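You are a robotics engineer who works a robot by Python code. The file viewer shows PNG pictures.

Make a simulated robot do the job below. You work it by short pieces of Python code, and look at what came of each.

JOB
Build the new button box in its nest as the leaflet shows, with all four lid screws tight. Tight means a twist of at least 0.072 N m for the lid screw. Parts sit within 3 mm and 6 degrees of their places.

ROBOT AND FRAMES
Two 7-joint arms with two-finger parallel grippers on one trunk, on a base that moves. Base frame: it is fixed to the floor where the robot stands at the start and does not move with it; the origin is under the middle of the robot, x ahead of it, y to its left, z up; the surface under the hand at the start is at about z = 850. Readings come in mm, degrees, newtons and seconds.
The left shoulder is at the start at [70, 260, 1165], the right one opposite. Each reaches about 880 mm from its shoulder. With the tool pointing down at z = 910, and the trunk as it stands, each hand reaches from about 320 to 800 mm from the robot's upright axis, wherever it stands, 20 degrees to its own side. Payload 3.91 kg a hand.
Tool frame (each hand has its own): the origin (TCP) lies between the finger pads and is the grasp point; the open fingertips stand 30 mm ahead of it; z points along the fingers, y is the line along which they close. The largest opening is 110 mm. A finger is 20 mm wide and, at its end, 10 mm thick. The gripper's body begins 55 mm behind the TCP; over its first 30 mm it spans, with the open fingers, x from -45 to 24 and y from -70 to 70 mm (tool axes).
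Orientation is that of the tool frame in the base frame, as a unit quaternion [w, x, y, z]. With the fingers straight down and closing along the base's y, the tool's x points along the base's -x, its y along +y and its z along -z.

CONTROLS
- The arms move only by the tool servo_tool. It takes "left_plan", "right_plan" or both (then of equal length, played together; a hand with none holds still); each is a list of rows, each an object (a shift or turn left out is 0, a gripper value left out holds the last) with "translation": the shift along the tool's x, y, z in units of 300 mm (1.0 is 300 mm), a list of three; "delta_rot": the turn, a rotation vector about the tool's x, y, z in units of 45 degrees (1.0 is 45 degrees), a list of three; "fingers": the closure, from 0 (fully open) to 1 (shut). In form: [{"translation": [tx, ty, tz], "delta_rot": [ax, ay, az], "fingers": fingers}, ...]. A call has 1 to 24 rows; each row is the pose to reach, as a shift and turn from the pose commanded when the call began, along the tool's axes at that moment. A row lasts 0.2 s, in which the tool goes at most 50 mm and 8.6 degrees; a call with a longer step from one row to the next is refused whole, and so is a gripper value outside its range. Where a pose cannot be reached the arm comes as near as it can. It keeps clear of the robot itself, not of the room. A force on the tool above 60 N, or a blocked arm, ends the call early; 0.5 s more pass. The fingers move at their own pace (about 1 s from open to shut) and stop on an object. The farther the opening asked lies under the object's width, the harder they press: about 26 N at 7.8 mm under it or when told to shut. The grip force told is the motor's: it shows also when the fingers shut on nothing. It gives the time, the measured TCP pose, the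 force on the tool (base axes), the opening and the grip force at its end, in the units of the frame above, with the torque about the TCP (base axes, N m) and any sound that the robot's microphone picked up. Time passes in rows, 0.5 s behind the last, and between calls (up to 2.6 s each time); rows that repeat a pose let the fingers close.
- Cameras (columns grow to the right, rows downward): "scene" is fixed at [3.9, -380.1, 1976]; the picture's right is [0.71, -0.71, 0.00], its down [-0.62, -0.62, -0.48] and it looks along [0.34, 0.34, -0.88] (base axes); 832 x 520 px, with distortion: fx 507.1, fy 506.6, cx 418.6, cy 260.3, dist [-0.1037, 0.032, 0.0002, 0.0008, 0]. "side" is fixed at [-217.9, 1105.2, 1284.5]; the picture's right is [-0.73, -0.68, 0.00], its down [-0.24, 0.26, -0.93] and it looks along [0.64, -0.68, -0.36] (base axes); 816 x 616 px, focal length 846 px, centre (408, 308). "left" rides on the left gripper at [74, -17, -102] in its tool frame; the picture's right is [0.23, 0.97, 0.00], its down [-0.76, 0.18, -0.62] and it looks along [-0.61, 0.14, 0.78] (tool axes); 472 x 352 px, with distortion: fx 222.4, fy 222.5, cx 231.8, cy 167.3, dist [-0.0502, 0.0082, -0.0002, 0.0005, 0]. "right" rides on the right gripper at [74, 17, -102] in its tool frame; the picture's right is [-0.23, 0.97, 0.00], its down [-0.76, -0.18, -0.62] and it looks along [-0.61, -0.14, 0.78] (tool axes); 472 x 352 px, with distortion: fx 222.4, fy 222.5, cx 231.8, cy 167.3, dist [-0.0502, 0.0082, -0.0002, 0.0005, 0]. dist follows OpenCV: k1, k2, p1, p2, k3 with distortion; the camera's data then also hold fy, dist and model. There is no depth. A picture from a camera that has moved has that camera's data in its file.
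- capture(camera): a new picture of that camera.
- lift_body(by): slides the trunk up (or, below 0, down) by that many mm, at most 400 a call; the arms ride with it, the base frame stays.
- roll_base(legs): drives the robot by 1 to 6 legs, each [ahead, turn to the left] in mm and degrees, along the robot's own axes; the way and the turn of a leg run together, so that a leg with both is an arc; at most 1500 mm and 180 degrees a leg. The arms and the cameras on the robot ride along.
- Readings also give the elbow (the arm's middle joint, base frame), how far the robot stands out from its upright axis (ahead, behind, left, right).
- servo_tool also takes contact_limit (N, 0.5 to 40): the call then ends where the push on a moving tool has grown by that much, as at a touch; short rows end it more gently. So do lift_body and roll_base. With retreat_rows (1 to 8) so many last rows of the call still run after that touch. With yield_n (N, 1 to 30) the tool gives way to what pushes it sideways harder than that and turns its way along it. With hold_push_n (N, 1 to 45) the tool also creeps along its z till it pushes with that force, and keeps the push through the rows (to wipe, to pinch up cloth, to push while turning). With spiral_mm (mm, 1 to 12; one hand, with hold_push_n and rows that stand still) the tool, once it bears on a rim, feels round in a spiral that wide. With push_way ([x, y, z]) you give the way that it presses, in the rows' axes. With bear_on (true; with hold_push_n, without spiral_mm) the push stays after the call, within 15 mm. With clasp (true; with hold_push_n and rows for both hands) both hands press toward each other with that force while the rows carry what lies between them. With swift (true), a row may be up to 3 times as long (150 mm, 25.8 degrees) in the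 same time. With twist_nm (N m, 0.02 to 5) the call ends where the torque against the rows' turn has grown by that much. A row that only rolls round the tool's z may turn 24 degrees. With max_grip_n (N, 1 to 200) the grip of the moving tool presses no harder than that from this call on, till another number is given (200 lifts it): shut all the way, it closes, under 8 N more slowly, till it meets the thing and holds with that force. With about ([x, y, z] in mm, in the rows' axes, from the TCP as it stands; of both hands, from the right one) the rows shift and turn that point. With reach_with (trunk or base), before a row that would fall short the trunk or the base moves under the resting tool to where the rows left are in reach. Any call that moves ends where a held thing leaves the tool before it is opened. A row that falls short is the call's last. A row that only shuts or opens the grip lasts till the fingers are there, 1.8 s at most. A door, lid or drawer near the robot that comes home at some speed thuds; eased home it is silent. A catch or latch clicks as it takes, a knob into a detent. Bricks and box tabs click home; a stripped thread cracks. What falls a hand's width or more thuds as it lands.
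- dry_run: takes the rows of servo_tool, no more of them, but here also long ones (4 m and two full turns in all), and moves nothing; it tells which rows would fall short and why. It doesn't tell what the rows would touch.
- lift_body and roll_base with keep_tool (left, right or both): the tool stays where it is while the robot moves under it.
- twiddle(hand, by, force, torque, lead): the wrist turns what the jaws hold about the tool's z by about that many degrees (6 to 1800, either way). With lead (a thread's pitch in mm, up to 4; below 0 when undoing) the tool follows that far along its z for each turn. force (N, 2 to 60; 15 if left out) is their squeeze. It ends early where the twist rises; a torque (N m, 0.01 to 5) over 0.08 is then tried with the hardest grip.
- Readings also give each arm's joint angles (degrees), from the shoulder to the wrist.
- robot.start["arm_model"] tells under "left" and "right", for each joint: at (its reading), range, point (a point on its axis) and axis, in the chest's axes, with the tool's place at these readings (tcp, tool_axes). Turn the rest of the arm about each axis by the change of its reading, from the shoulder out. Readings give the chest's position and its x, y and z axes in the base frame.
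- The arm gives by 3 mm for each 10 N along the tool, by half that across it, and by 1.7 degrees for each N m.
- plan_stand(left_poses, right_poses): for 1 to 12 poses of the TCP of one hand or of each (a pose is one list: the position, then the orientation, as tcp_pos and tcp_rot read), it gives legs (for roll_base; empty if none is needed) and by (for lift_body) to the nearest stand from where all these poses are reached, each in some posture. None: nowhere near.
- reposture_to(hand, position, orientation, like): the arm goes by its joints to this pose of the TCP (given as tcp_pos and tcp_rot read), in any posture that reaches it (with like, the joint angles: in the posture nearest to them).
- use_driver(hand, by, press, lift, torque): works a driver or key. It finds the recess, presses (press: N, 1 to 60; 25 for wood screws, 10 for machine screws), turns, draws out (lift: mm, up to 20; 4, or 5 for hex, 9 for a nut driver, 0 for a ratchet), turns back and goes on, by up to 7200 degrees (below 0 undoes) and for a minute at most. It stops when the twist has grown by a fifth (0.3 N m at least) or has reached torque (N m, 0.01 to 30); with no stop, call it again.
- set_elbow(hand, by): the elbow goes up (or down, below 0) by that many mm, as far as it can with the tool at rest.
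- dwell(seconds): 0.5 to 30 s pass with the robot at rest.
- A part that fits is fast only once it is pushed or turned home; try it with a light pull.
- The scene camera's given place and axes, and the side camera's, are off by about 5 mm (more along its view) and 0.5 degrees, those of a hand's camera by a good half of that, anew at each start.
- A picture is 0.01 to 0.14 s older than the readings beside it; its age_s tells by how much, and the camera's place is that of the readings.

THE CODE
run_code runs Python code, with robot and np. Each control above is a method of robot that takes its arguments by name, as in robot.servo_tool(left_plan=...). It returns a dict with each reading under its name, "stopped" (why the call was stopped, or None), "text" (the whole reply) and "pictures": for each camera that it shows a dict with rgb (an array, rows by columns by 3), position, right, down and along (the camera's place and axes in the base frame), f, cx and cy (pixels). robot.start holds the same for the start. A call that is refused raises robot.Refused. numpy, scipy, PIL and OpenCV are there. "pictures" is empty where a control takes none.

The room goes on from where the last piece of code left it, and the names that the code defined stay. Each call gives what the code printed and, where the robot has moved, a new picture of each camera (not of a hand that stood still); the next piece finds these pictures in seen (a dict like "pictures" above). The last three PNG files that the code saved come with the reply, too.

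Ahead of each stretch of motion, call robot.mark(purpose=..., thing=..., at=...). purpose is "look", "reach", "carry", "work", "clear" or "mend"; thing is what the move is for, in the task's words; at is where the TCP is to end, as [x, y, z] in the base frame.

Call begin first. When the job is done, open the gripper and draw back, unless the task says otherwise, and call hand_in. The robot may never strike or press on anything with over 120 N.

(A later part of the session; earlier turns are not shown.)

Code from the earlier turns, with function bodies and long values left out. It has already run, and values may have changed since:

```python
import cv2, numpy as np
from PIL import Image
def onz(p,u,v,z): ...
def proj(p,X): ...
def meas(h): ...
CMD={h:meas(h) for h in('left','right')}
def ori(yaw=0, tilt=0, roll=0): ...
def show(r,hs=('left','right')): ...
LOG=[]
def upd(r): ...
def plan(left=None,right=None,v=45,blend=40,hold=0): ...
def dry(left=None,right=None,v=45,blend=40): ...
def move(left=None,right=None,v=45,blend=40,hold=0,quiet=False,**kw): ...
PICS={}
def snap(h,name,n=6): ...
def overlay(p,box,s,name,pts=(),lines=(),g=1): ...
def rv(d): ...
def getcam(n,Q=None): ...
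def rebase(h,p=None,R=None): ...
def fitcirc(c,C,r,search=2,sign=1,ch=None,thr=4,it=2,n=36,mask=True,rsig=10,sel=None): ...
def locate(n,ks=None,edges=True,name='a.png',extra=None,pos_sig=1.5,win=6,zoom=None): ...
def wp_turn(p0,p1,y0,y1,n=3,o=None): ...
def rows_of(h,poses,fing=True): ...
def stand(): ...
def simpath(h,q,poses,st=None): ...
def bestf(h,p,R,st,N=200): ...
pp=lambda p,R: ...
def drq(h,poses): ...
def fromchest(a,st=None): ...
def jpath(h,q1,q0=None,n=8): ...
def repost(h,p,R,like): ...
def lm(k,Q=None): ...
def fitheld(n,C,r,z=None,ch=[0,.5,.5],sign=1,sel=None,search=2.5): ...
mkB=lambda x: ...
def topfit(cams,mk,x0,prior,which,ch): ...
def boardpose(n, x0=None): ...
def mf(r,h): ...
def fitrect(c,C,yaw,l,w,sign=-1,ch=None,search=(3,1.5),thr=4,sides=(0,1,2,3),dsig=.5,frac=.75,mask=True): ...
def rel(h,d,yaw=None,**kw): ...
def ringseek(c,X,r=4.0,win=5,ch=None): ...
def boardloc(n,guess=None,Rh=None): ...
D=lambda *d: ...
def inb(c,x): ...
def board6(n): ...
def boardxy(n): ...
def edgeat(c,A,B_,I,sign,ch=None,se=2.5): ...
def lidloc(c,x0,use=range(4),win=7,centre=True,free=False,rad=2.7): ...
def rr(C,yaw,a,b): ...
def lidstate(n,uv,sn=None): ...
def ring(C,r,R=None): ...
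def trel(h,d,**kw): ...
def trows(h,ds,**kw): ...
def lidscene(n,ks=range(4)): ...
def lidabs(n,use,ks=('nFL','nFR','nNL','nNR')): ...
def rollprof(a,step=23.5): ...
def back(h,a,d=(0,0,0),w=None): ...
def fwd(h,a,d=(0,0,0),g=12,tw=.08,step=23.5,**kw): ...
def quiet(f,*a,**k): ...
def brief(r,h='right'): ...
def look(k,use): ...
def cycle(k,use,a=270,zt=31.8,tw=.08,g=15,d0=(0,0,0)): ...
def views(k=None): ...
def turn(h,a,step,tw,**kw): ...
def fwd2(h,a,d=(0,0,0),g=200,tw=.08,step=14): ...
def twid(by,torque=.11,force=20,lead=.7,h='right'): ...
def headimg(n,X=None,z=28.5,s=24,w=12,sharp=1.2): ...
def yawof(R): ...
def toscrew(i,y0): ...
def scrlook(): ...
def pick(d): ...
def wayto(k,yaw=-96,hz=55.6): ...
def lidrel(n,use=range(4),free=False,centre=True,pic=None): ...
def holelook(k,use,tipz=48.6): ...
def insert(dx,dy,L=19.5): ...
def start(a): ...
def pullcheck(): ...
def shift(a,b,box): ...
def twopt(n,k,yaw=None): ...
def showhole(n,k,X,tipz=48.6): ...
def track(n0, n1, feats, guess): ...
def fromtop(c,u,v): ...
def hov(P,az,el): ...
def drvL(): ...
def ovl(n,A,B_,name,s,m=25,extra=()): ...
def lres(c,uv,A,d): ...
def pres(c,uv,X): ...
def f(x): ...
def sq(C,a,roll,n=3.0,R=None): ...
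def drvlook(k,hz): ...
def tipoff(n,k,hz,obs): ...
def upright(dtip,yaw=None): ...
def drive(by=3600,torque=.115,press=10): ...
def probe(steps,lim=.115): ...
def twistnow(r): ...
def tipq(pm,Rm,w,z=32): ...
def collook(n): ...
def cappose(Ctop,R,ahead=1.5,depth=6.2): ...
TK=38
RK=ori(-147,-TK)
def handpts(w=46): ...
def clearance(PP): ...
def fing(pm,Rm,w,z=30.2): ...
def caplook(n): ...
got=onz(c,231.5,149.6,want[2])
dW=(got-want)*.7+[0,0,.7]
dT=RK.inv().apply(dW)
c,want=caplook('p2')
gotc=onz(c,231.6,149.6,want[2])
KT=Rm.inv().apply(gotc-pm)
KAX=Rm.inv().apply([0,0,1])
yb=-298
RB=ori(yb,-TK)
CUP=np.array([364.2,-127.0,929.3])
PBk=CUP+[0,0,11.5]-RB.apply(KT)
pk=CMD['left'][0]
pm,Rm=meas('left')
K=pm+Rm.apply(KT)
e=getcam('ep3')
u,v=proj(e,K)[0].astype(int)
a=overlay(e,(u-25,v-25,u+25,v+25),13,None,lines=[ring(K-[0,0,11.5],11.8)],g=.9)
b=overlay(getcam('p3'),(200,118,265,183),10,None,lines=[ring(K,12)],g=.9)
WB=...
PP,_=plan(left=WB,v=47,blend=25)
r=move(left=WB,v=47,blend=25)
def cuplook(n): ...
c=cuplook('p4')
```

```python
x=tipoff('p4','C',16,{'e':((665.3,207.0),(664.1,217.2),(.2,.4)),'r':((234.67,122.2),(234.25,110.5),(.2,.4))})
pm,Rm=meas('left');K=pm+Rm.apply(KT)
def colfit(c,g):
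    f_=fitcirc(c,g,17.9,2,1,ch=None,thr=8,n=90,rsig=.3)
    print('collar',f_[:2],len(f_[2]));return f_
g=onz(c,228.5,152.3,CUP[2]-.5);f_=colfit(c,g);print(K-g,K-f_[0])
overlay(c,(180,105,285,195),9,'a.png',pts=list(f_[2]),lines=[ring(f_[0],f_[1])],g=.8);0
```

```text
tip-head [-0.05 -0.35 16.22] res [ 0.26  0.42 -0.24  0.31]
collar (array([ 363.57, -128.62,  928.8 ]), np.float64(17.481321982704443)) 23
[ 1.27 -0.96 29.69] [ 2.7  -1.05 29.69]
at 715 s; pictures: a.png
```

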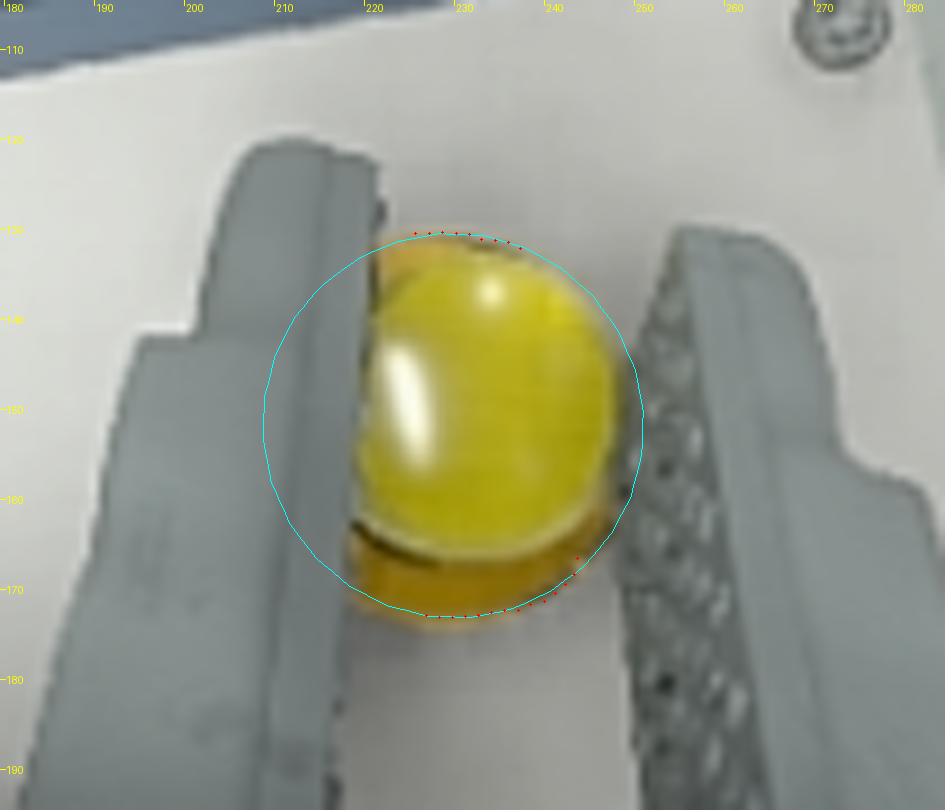

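```python
rebase('left',R=RB*rv(RB.inv().apply([0,.3,0])) if False else meas('left')[1])
RB2=rv([0,.3,0])*RB
r=move(left=[(K+[-.1,.6,-13]-RB2.apply(KT),RB2)],v=8);c=cuplook('p5')
```

```text
t 715.7 stopped: None
  left pos [ 371.3 -119.6  969.5] err [ 0.86  0.16 -1.45] rerr [-0.24 -0.18  0.03] F [-0.3, -0.7, 0.1] T [0.0, 0.0, 0.02] w 20.8 gf 26.0 
    J [83.3, 19.9, -106.5, 123.2, -38.3, -11.3, -100.7]
  > left joints allow a turn about the tool's z of: [70.0, -270.0]
cap bottom - cup [ 2.91 -2.02  3.26] axis [-0.21  0.2 ]
at 716 s; pictures: scene, left, side, b.png, a.png
```

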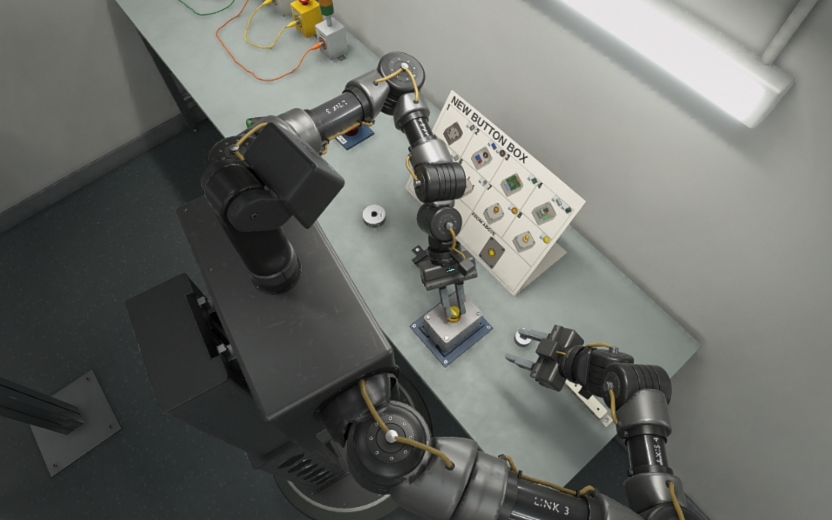

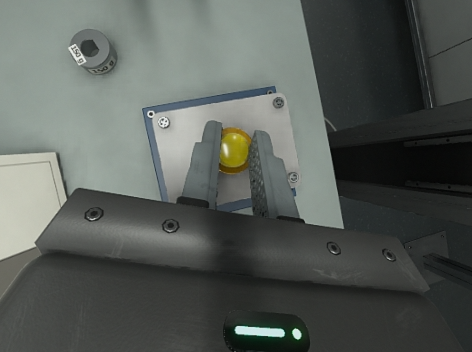

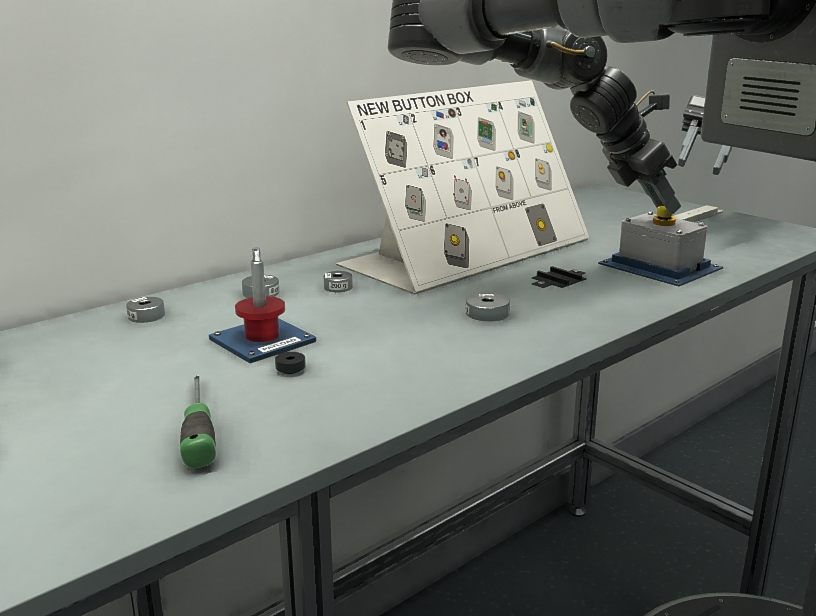

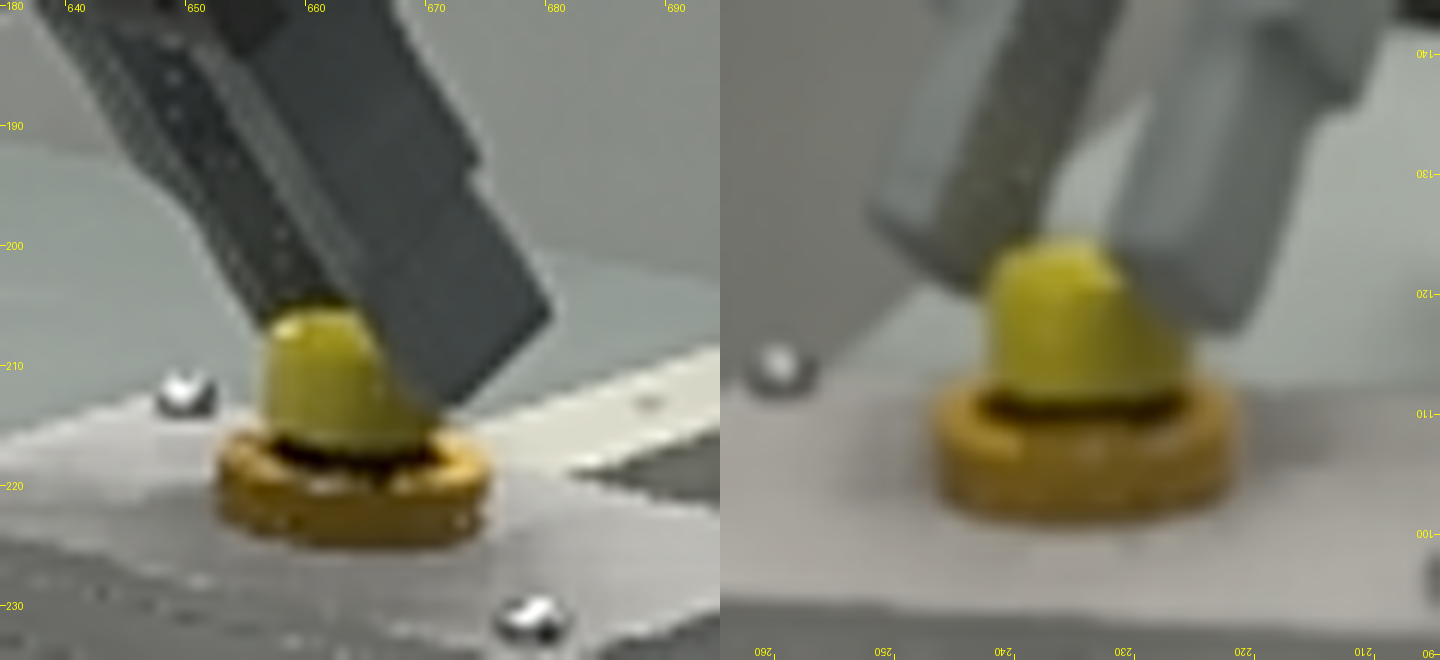

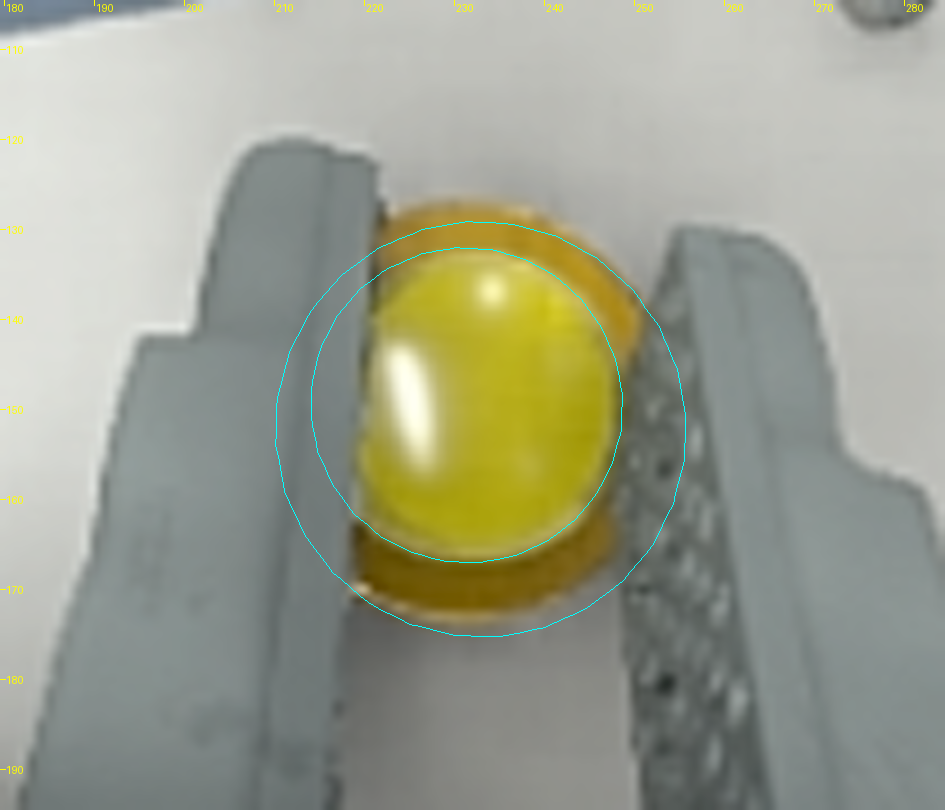

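```python
pm,Rm=meas('left');K=pm+Rm.apply(KT);print(K-onz(c,230.7,150.3,K[2]-14.8))
x=tipoff('p5','C',11,{'e':((664.0,215.6),(664.1,217.2),(.2,.4)),'r':((233.6,112.6),(234.2,110.5),(.2,.4))})
Rc=CMD['left'][1]
rows=[tuple(Rc.inv().apply([-.6,.1,-z])) for z in(.5,1.5,3,4.5,6,7.5,9,10.3,11.5,12.5)]
r=trows('left',rows,contact_limit=5);c=cuplook('p6')
```

```text
[ 1.46 -0.02 14.8 ]
tip-head [ 0.84 -0.43  2.76] res [-0.39 -0.6   0.35 -0.45]
t 718.2 stopped: stopped in row 10 (left hand): the force on the tool changed by as much as was asked; the commanded pose now lies on the row's line, as far along as the tool got
  left pos [ 370.6 -118.1  960.4] err [0.76 1.56 1.95] rerr [-0.17 -0.09  0.06] F [-0.7, 0.9, -0.2] T [0.0, 0.02, 0.03] w 20.8 gf 25.9 
    J [82.1, 19.9, -106.9, 122.4, -38.0, -11.9, -102.0]
  > left joints allow a turn about the tool's z of: [70.0, -270.0]
  > heard: snap
  > stopped in row 10 (left hand): the force on the tool changed by as much as was asked; the commanded pose now lies on the row's line, as far along as the tool got
cap bottom - cup [ 2.18 -0.49 -5.84] axis [-0.12  0.13]
at 718 s; pictures: scene, left, side, b.png, a.png
```

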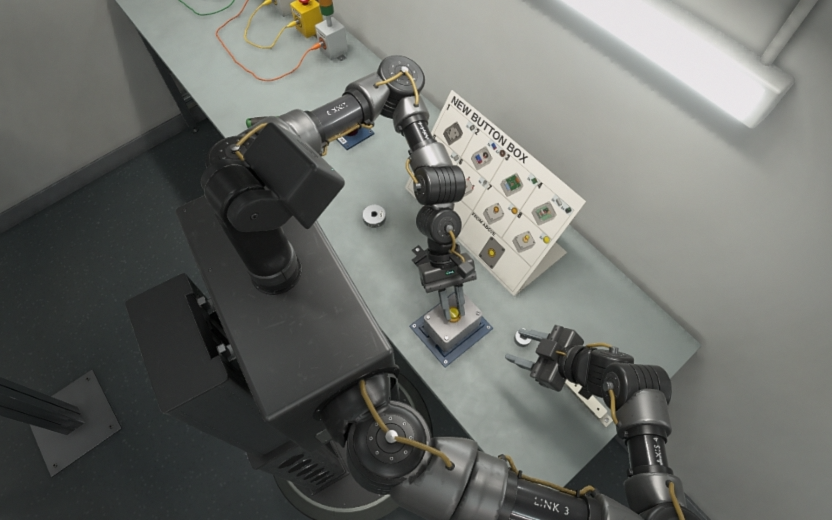

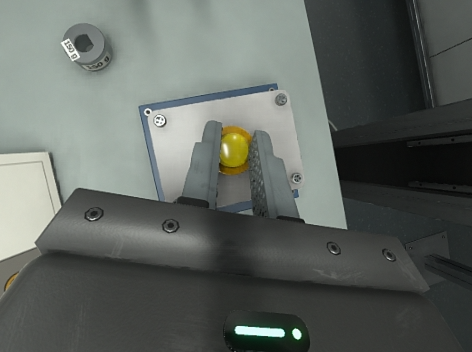

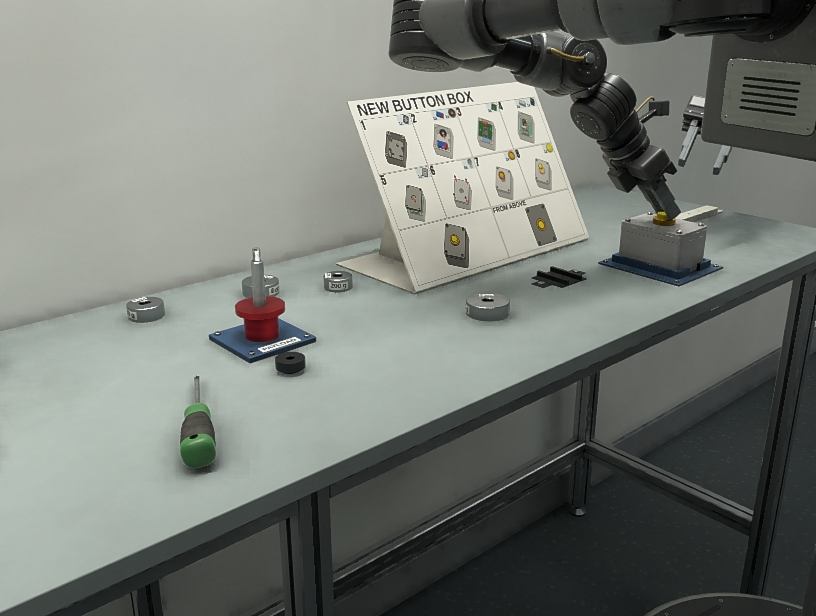

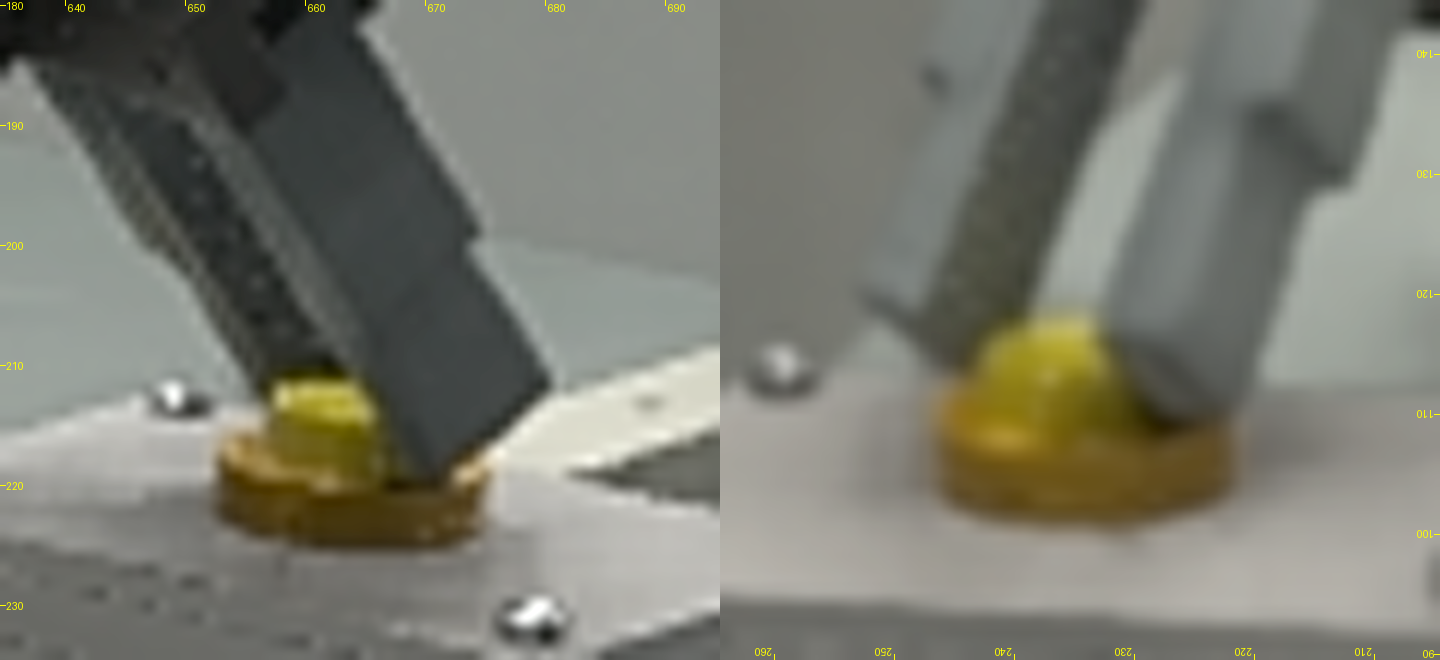

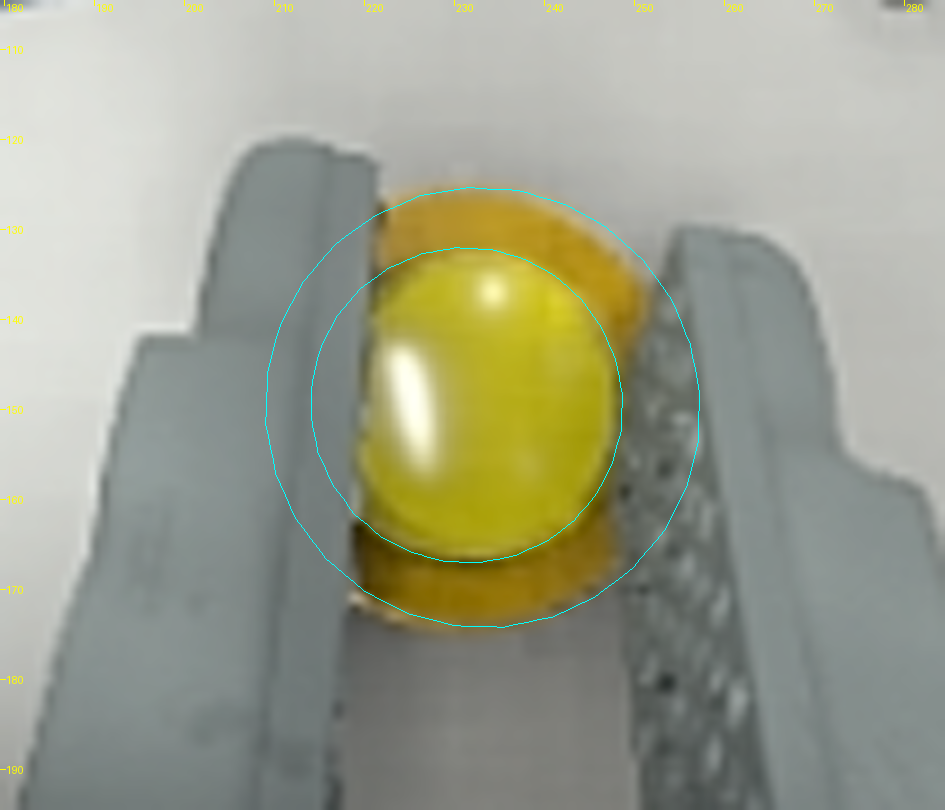

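```python
robot.mark(purpose='work',thing='yellow cap',at=meas('left')[0].tolist())
Rc=CMD['left'][1];dn=lambda z,w=None:(*Rc.inv().apply([0,0,-z]),0,w)
r=quiet(trows,'left',[dn(1.8),dn(3),dn(3.2),dn(.6),dn(-2.0)]);brief(r,'left');print(meas('left')[0])
quiet(snap,'left','p7',10);quiet(snap,'right','rp7',12);quiet(snap,'side','ep7',10)
for a_,b_2,bx in(('p6','p7',(153,113,168,128)),('p6','p7',(275,93,289,107)),('p6','p7',(290,171,303,185)),('p6','p7',(62,22,112,72)),('rp6','rp7',(195,85,285,100)),('rp6','rp7',(175,12,310,40)),('ep6','ep7',(618,213,645,235)),('ep6','ep7',(596,252,618,268))):
    try: print(a_,bx,shift(a_,b_2,bx))
    except Exception as e_: print(bx,'nofit')
```

```text
t 719.7 F [-0.5, -0.5, -1.7] T [0.01, 0.08, 0.01] w 20.8 gf 26.2 j7 -101.8 j1 82.2  []
[ 371.  -116.7  962.3]
p6 (153, 113, 168, 128) [ 0.08 -0.12]
p6 (275, 93, 289, 107) [ 0.24 -0.23]
p6 (290, 171, 303, 185) [ 0.13 -0.08]
p6 (62, 22, 112, 72) [ 0.62 -0.53]
rp6 (195, 85, 285, 100) [-0.37  0.93]
rp6 (175, 12, 310, 40) [ 0.08 -0.05]
ep6 (618, 213, 645, 235) [-0.33 -0.17]
ep6 (596, 252, 618, 268) [-0.02  0.01]
at 720 s; pictures: scene, side
```

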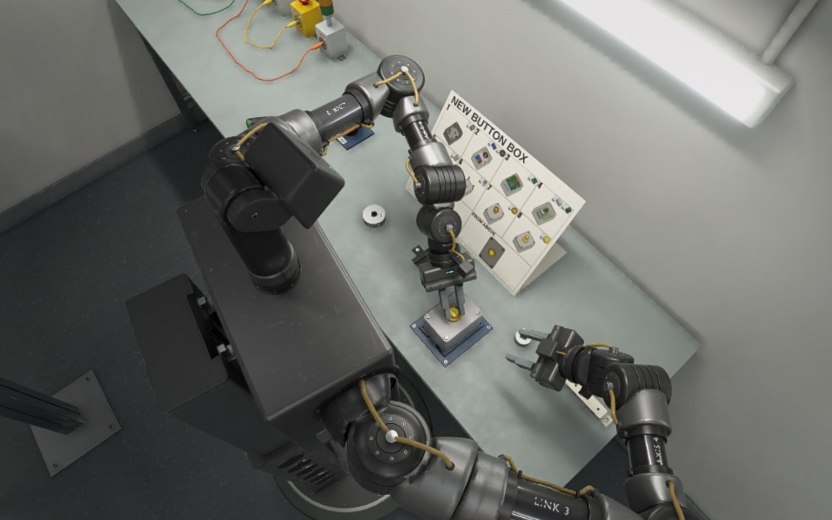

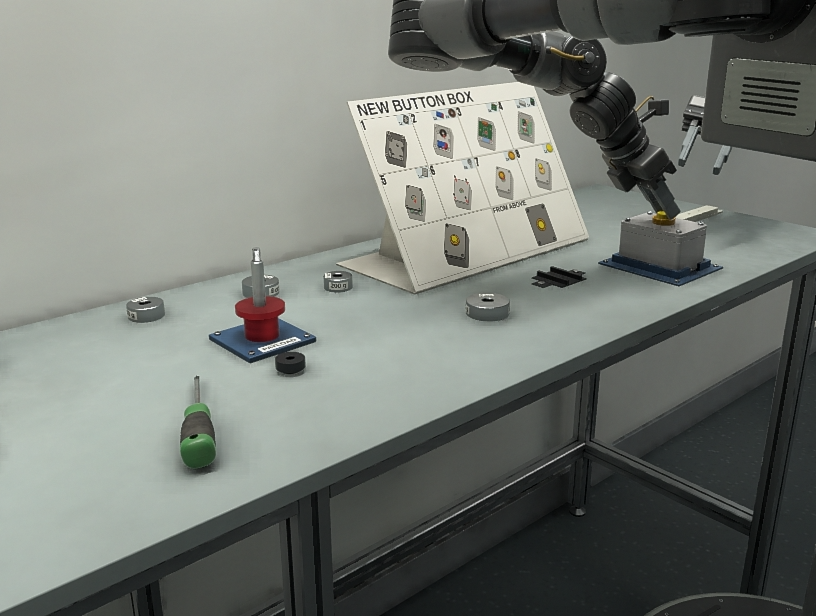

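```python
pc=CMD['left'][0];end=pc+[0,0,22]-Rc.apply([0,0,60])+[35,85,0]
robot.mark(purpose='clear',thing='yellow cap',at=end.tolist())
P_=[(pc+[0,0,-2],Rc,None),(pc+[0,0,-3.3],Rc,None),(pc+[0,0,-2.0],Rc,None),(pc+[0,0,-1.8],Rc,44),(pc+[0,0,8],Rc,50),(pc+[3,6,28],Rc,60)]
a0=P_[-1][0]
P_+=[(a0+(end-a0)*u+[0,0,14*np.sin(np.pi*u)],Rc,60+20*u) for u in(.22,.48,.74,.92,1)]
print(end,robot.dry_run(left_plan=rows_of('left',P_))['text']);clearance(P_)
r=upd(robot.servo_tool(left_plan=rows_of('left',P_)));CMD['left']=P_[-1][:2];show(r)
quiet(snap,'left','z0',10);quiet(snap,'right','rz0',12);quiet(snap,'side','ez0',12);quiet(snap,'scene','sz0',12)
a=overlay(getcam('ez0'),(590,195,730,290),6,None,g=.8);b=overlay(getcam('rz0'),(170,10,315,124),5,None,g=.8)[::-1,::-1];Image.fromarray(np.hstack([a,b])).save('a.png')
overlay(getcam('z0'),(130,0,340,150),5,'b.png',g=.9)
for a_,b_2,bx in(('ro4','rz0',(195,40,285,95)),('ro4','rz0',(175,12,310,40)),('eL','ez0',(618,213,645,235)),('eL','ez0',(660,235,710,270))):
    try: print(a_,bx,shift(a_,b_2,bx))
    except Exception as e_: print(bx,'nofit')
```

```text
[ 423.08   -0.33 1031.52] every row is in reach
pin,leaflet,wall,table [392. 123. 292.  80.] [10 10 10  1]
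t 722.9 stopped: None
  left pos [ 422.7    1.1 1031.3] err [-0.38  1.43 -0.22] rerr [0.03 0.02 0.09] F [0.3, 0.0, 0.0] T [-0.02, -0.03, 0.02] w 80.9 gf 0.0 
    J [92.1, 42.3, -104.9, 131.5, -42.1, 3.4, -106.7]
  right pos [ 387.5 -297.5 1005.8] err [ 2.5 -2.5  0.8] rerr [-0.32  0.11 -0.05] F [1.0, -0.8, -0.5] T [-0.02, 0.0, -0.02] w 47.2 gf 0.1 
    J [80.9, 54.6, -97.5, 113.8, -46.8, 28.6, 30.9]
  > left joints allow a turn about the tool's z of: [60.0, -270.0]
ro4 (195, 40, 285, 95) [-0.7  -0.45]
ro4 (175, 12, 310, 40) [-0.03 -0.24]
eL (618, 213, 645, 235) [-0.27 -0.05]
eL (660, 235, 710, 270) [-0.28 -0.08]
at 723 s; pictures: scene, left, side, a.png, b.png
```

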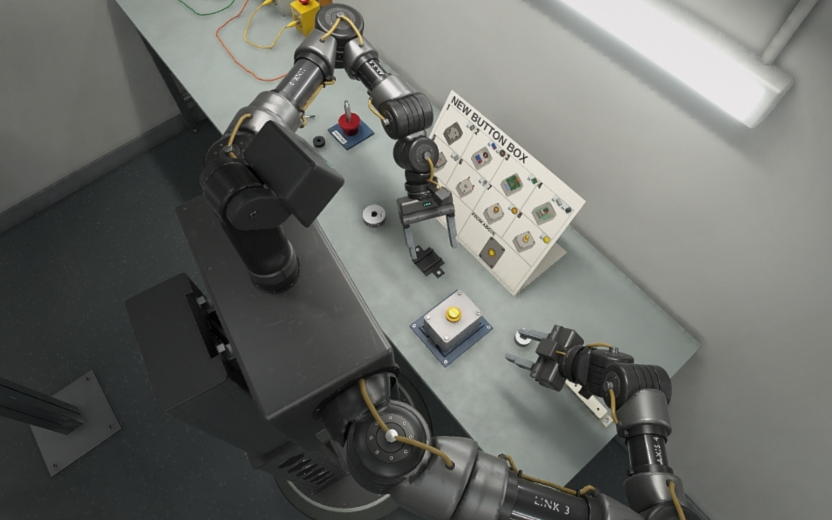

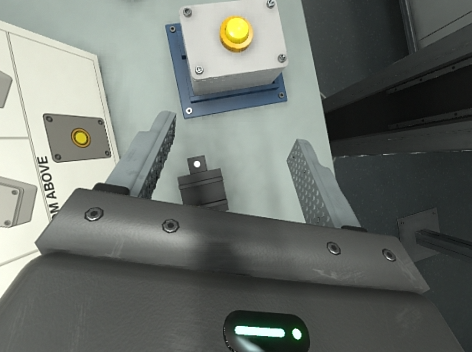

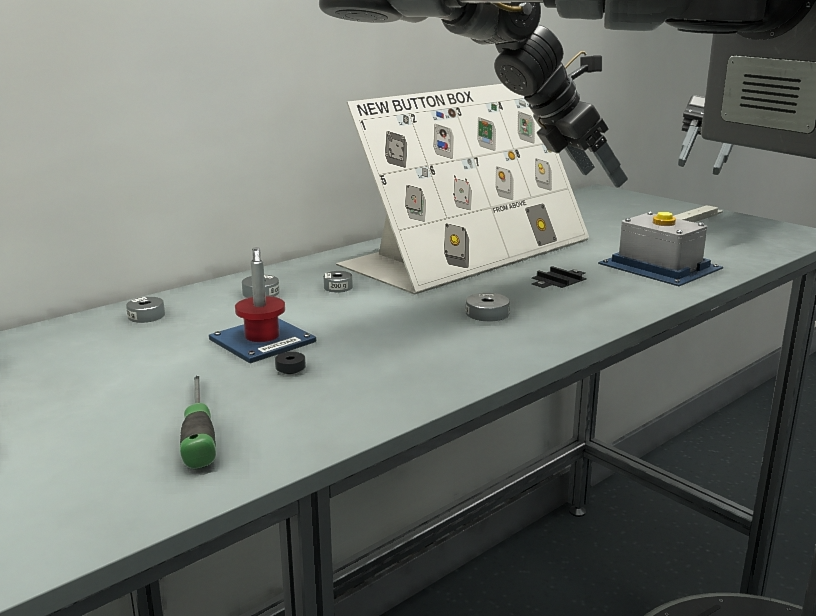

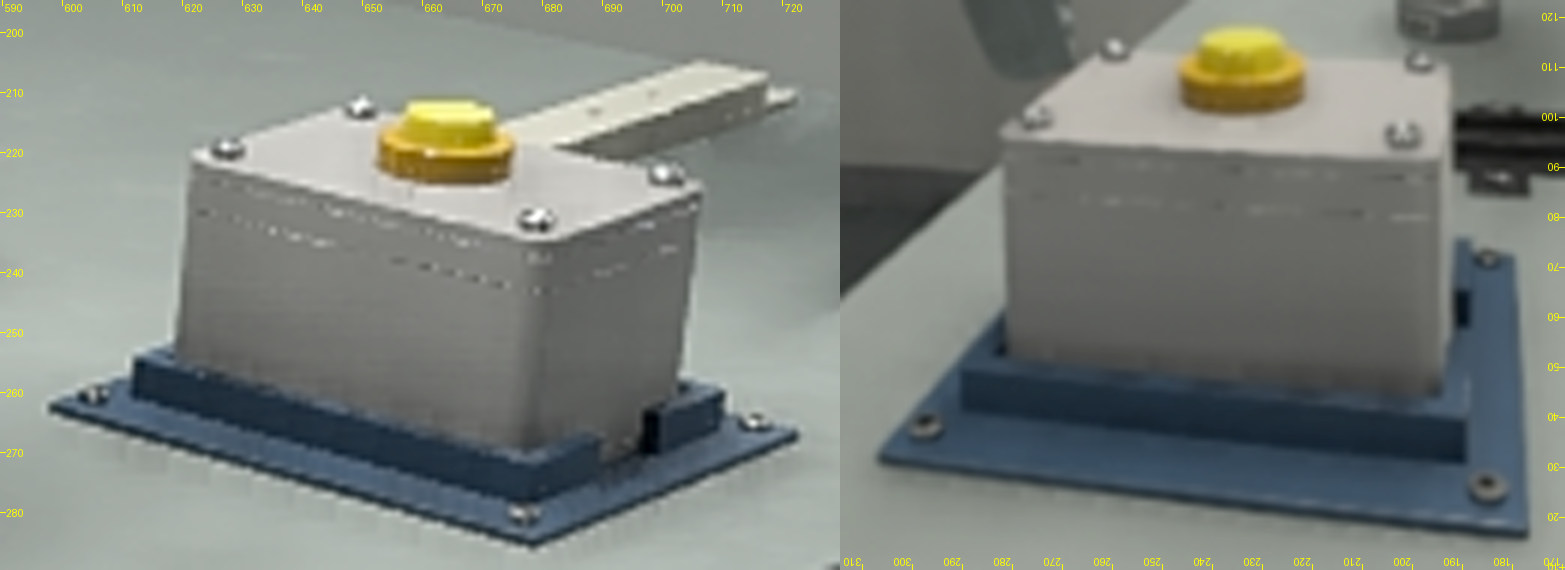

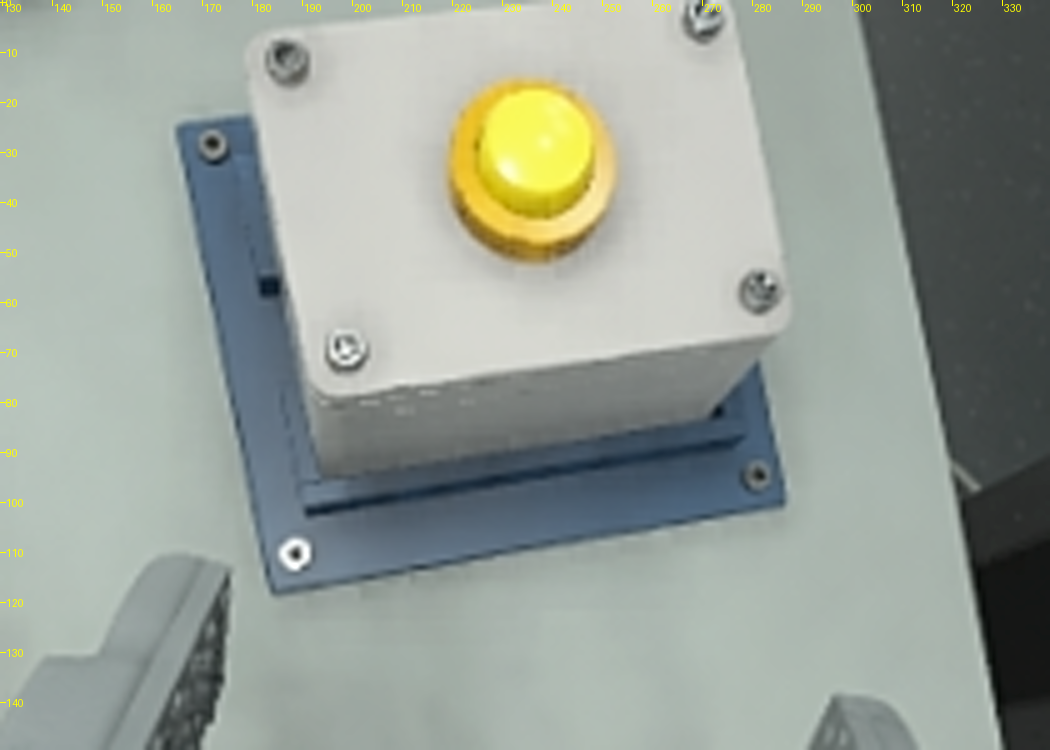

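```python
A0=robot.start['pictures']['scene']['rgb'];B0=robot.start['pictures']['side']['rgb']
Image.fromarray(np.vstack([A0,PICS['sz0']['rgb'].astype(np.uint8)])).resize((1248,1560),Image.BICUBIC).save('a.png')
Image.fromarray(np.vstack([B0[60:500],PICS['ez0']['rgb'][60:500].astype(np.uint8)])).resize((1224,1320),Image.BICUBIC).save('b.png')
import collections
try:
    print(len(LOG),collections.Counter(l for x in LOG for l in (x['text'] if isinstance(x,dict) and 'text' in x else str(x)).split('\n') if 'heard' in l))
except Exception as e_: print(e_)
```

```text
187 Counter({'heard: snap': 4})
at 723 s; pictures: a.png, b.png
```

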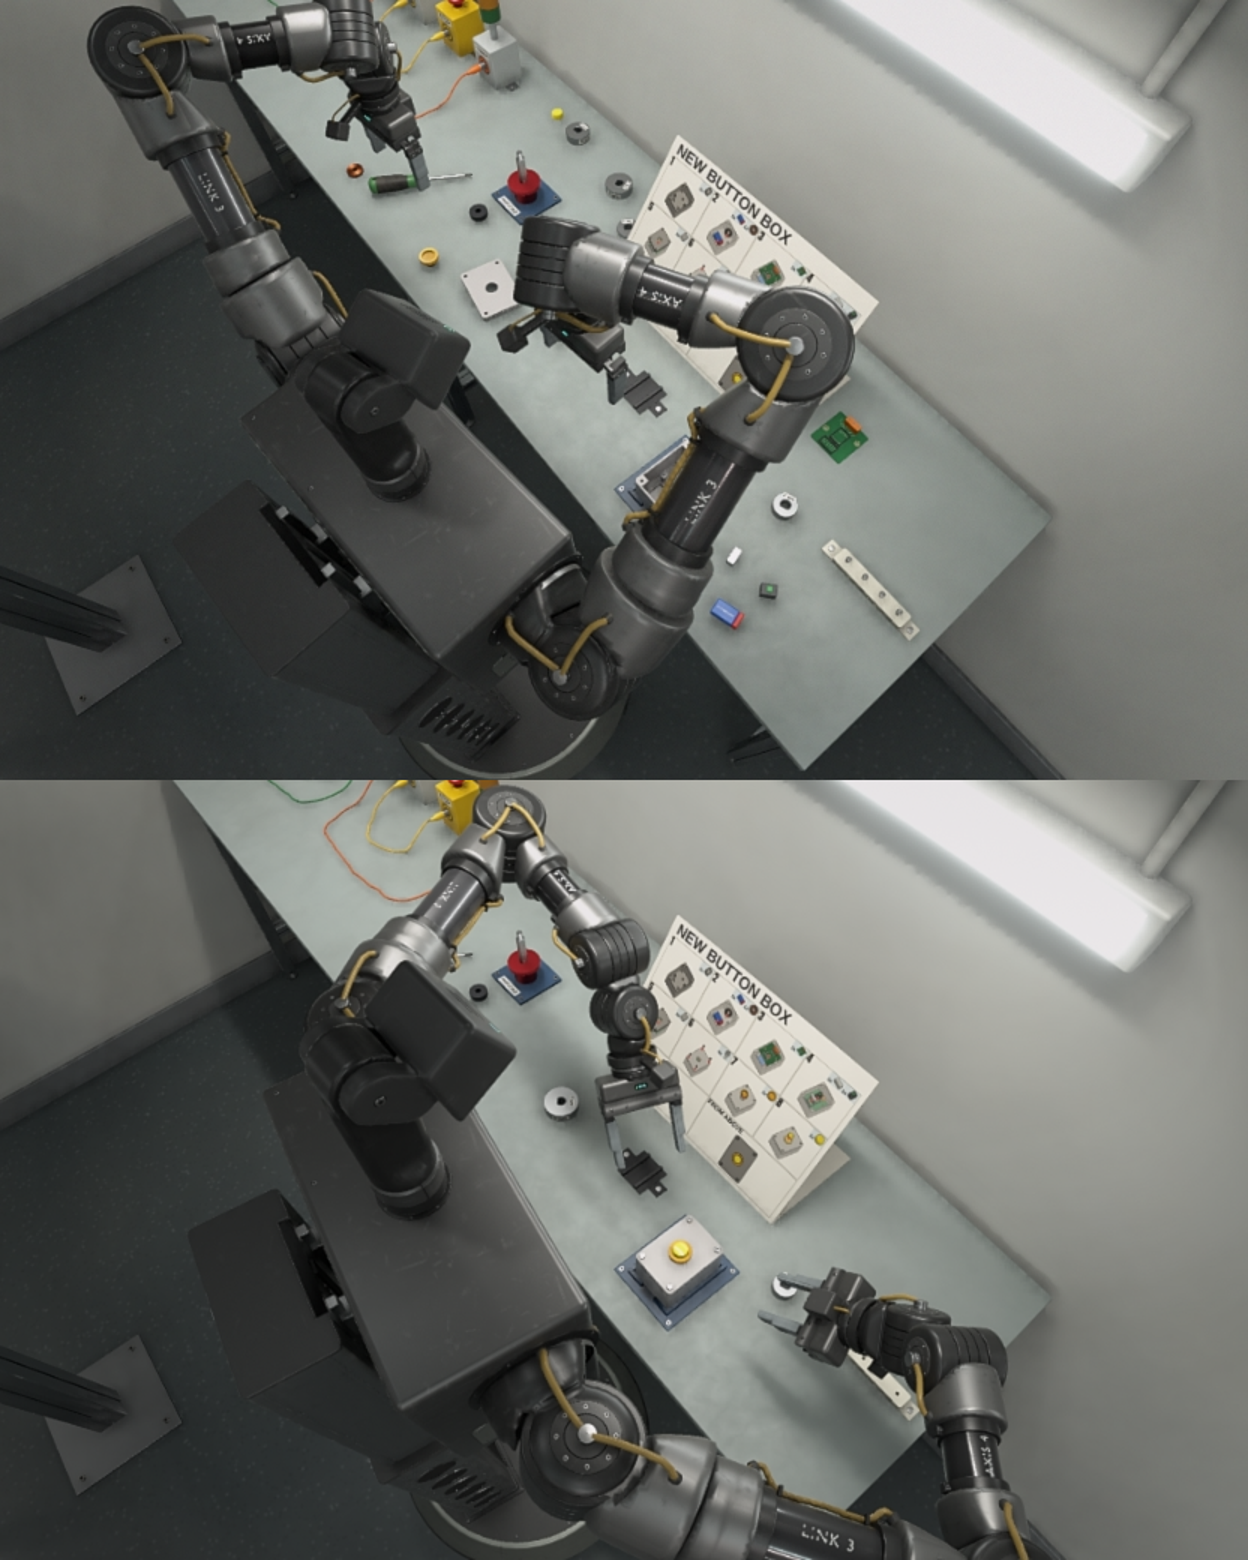

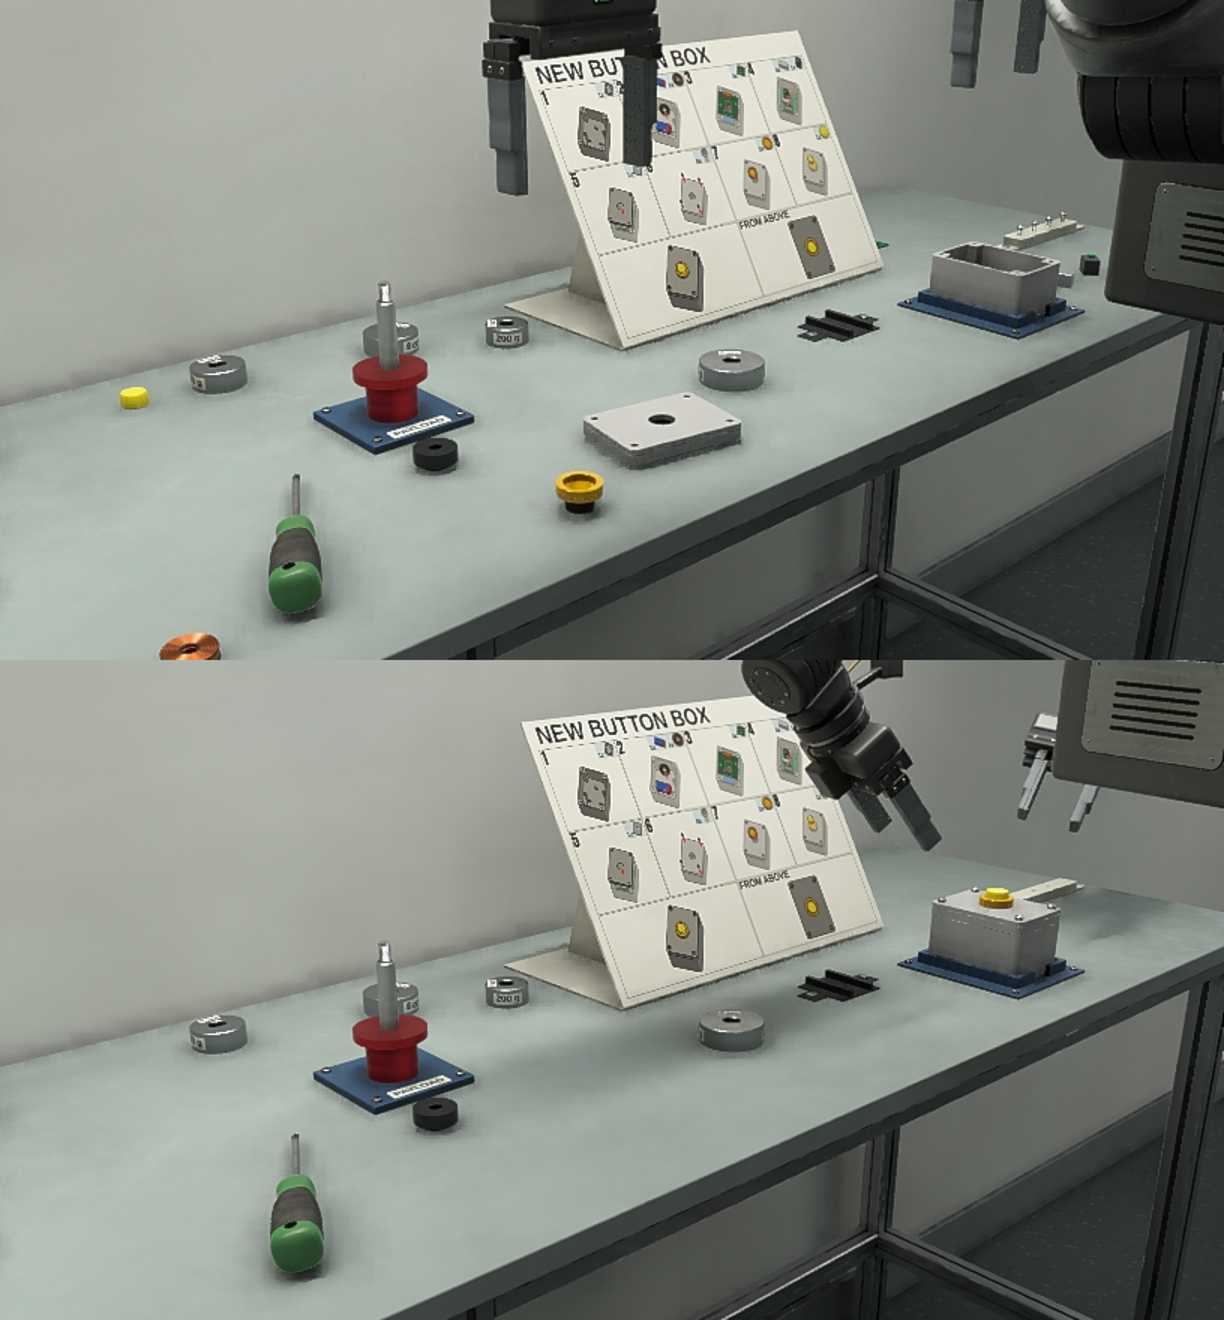

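Request:
hand_in()

```text
Handed in.
```

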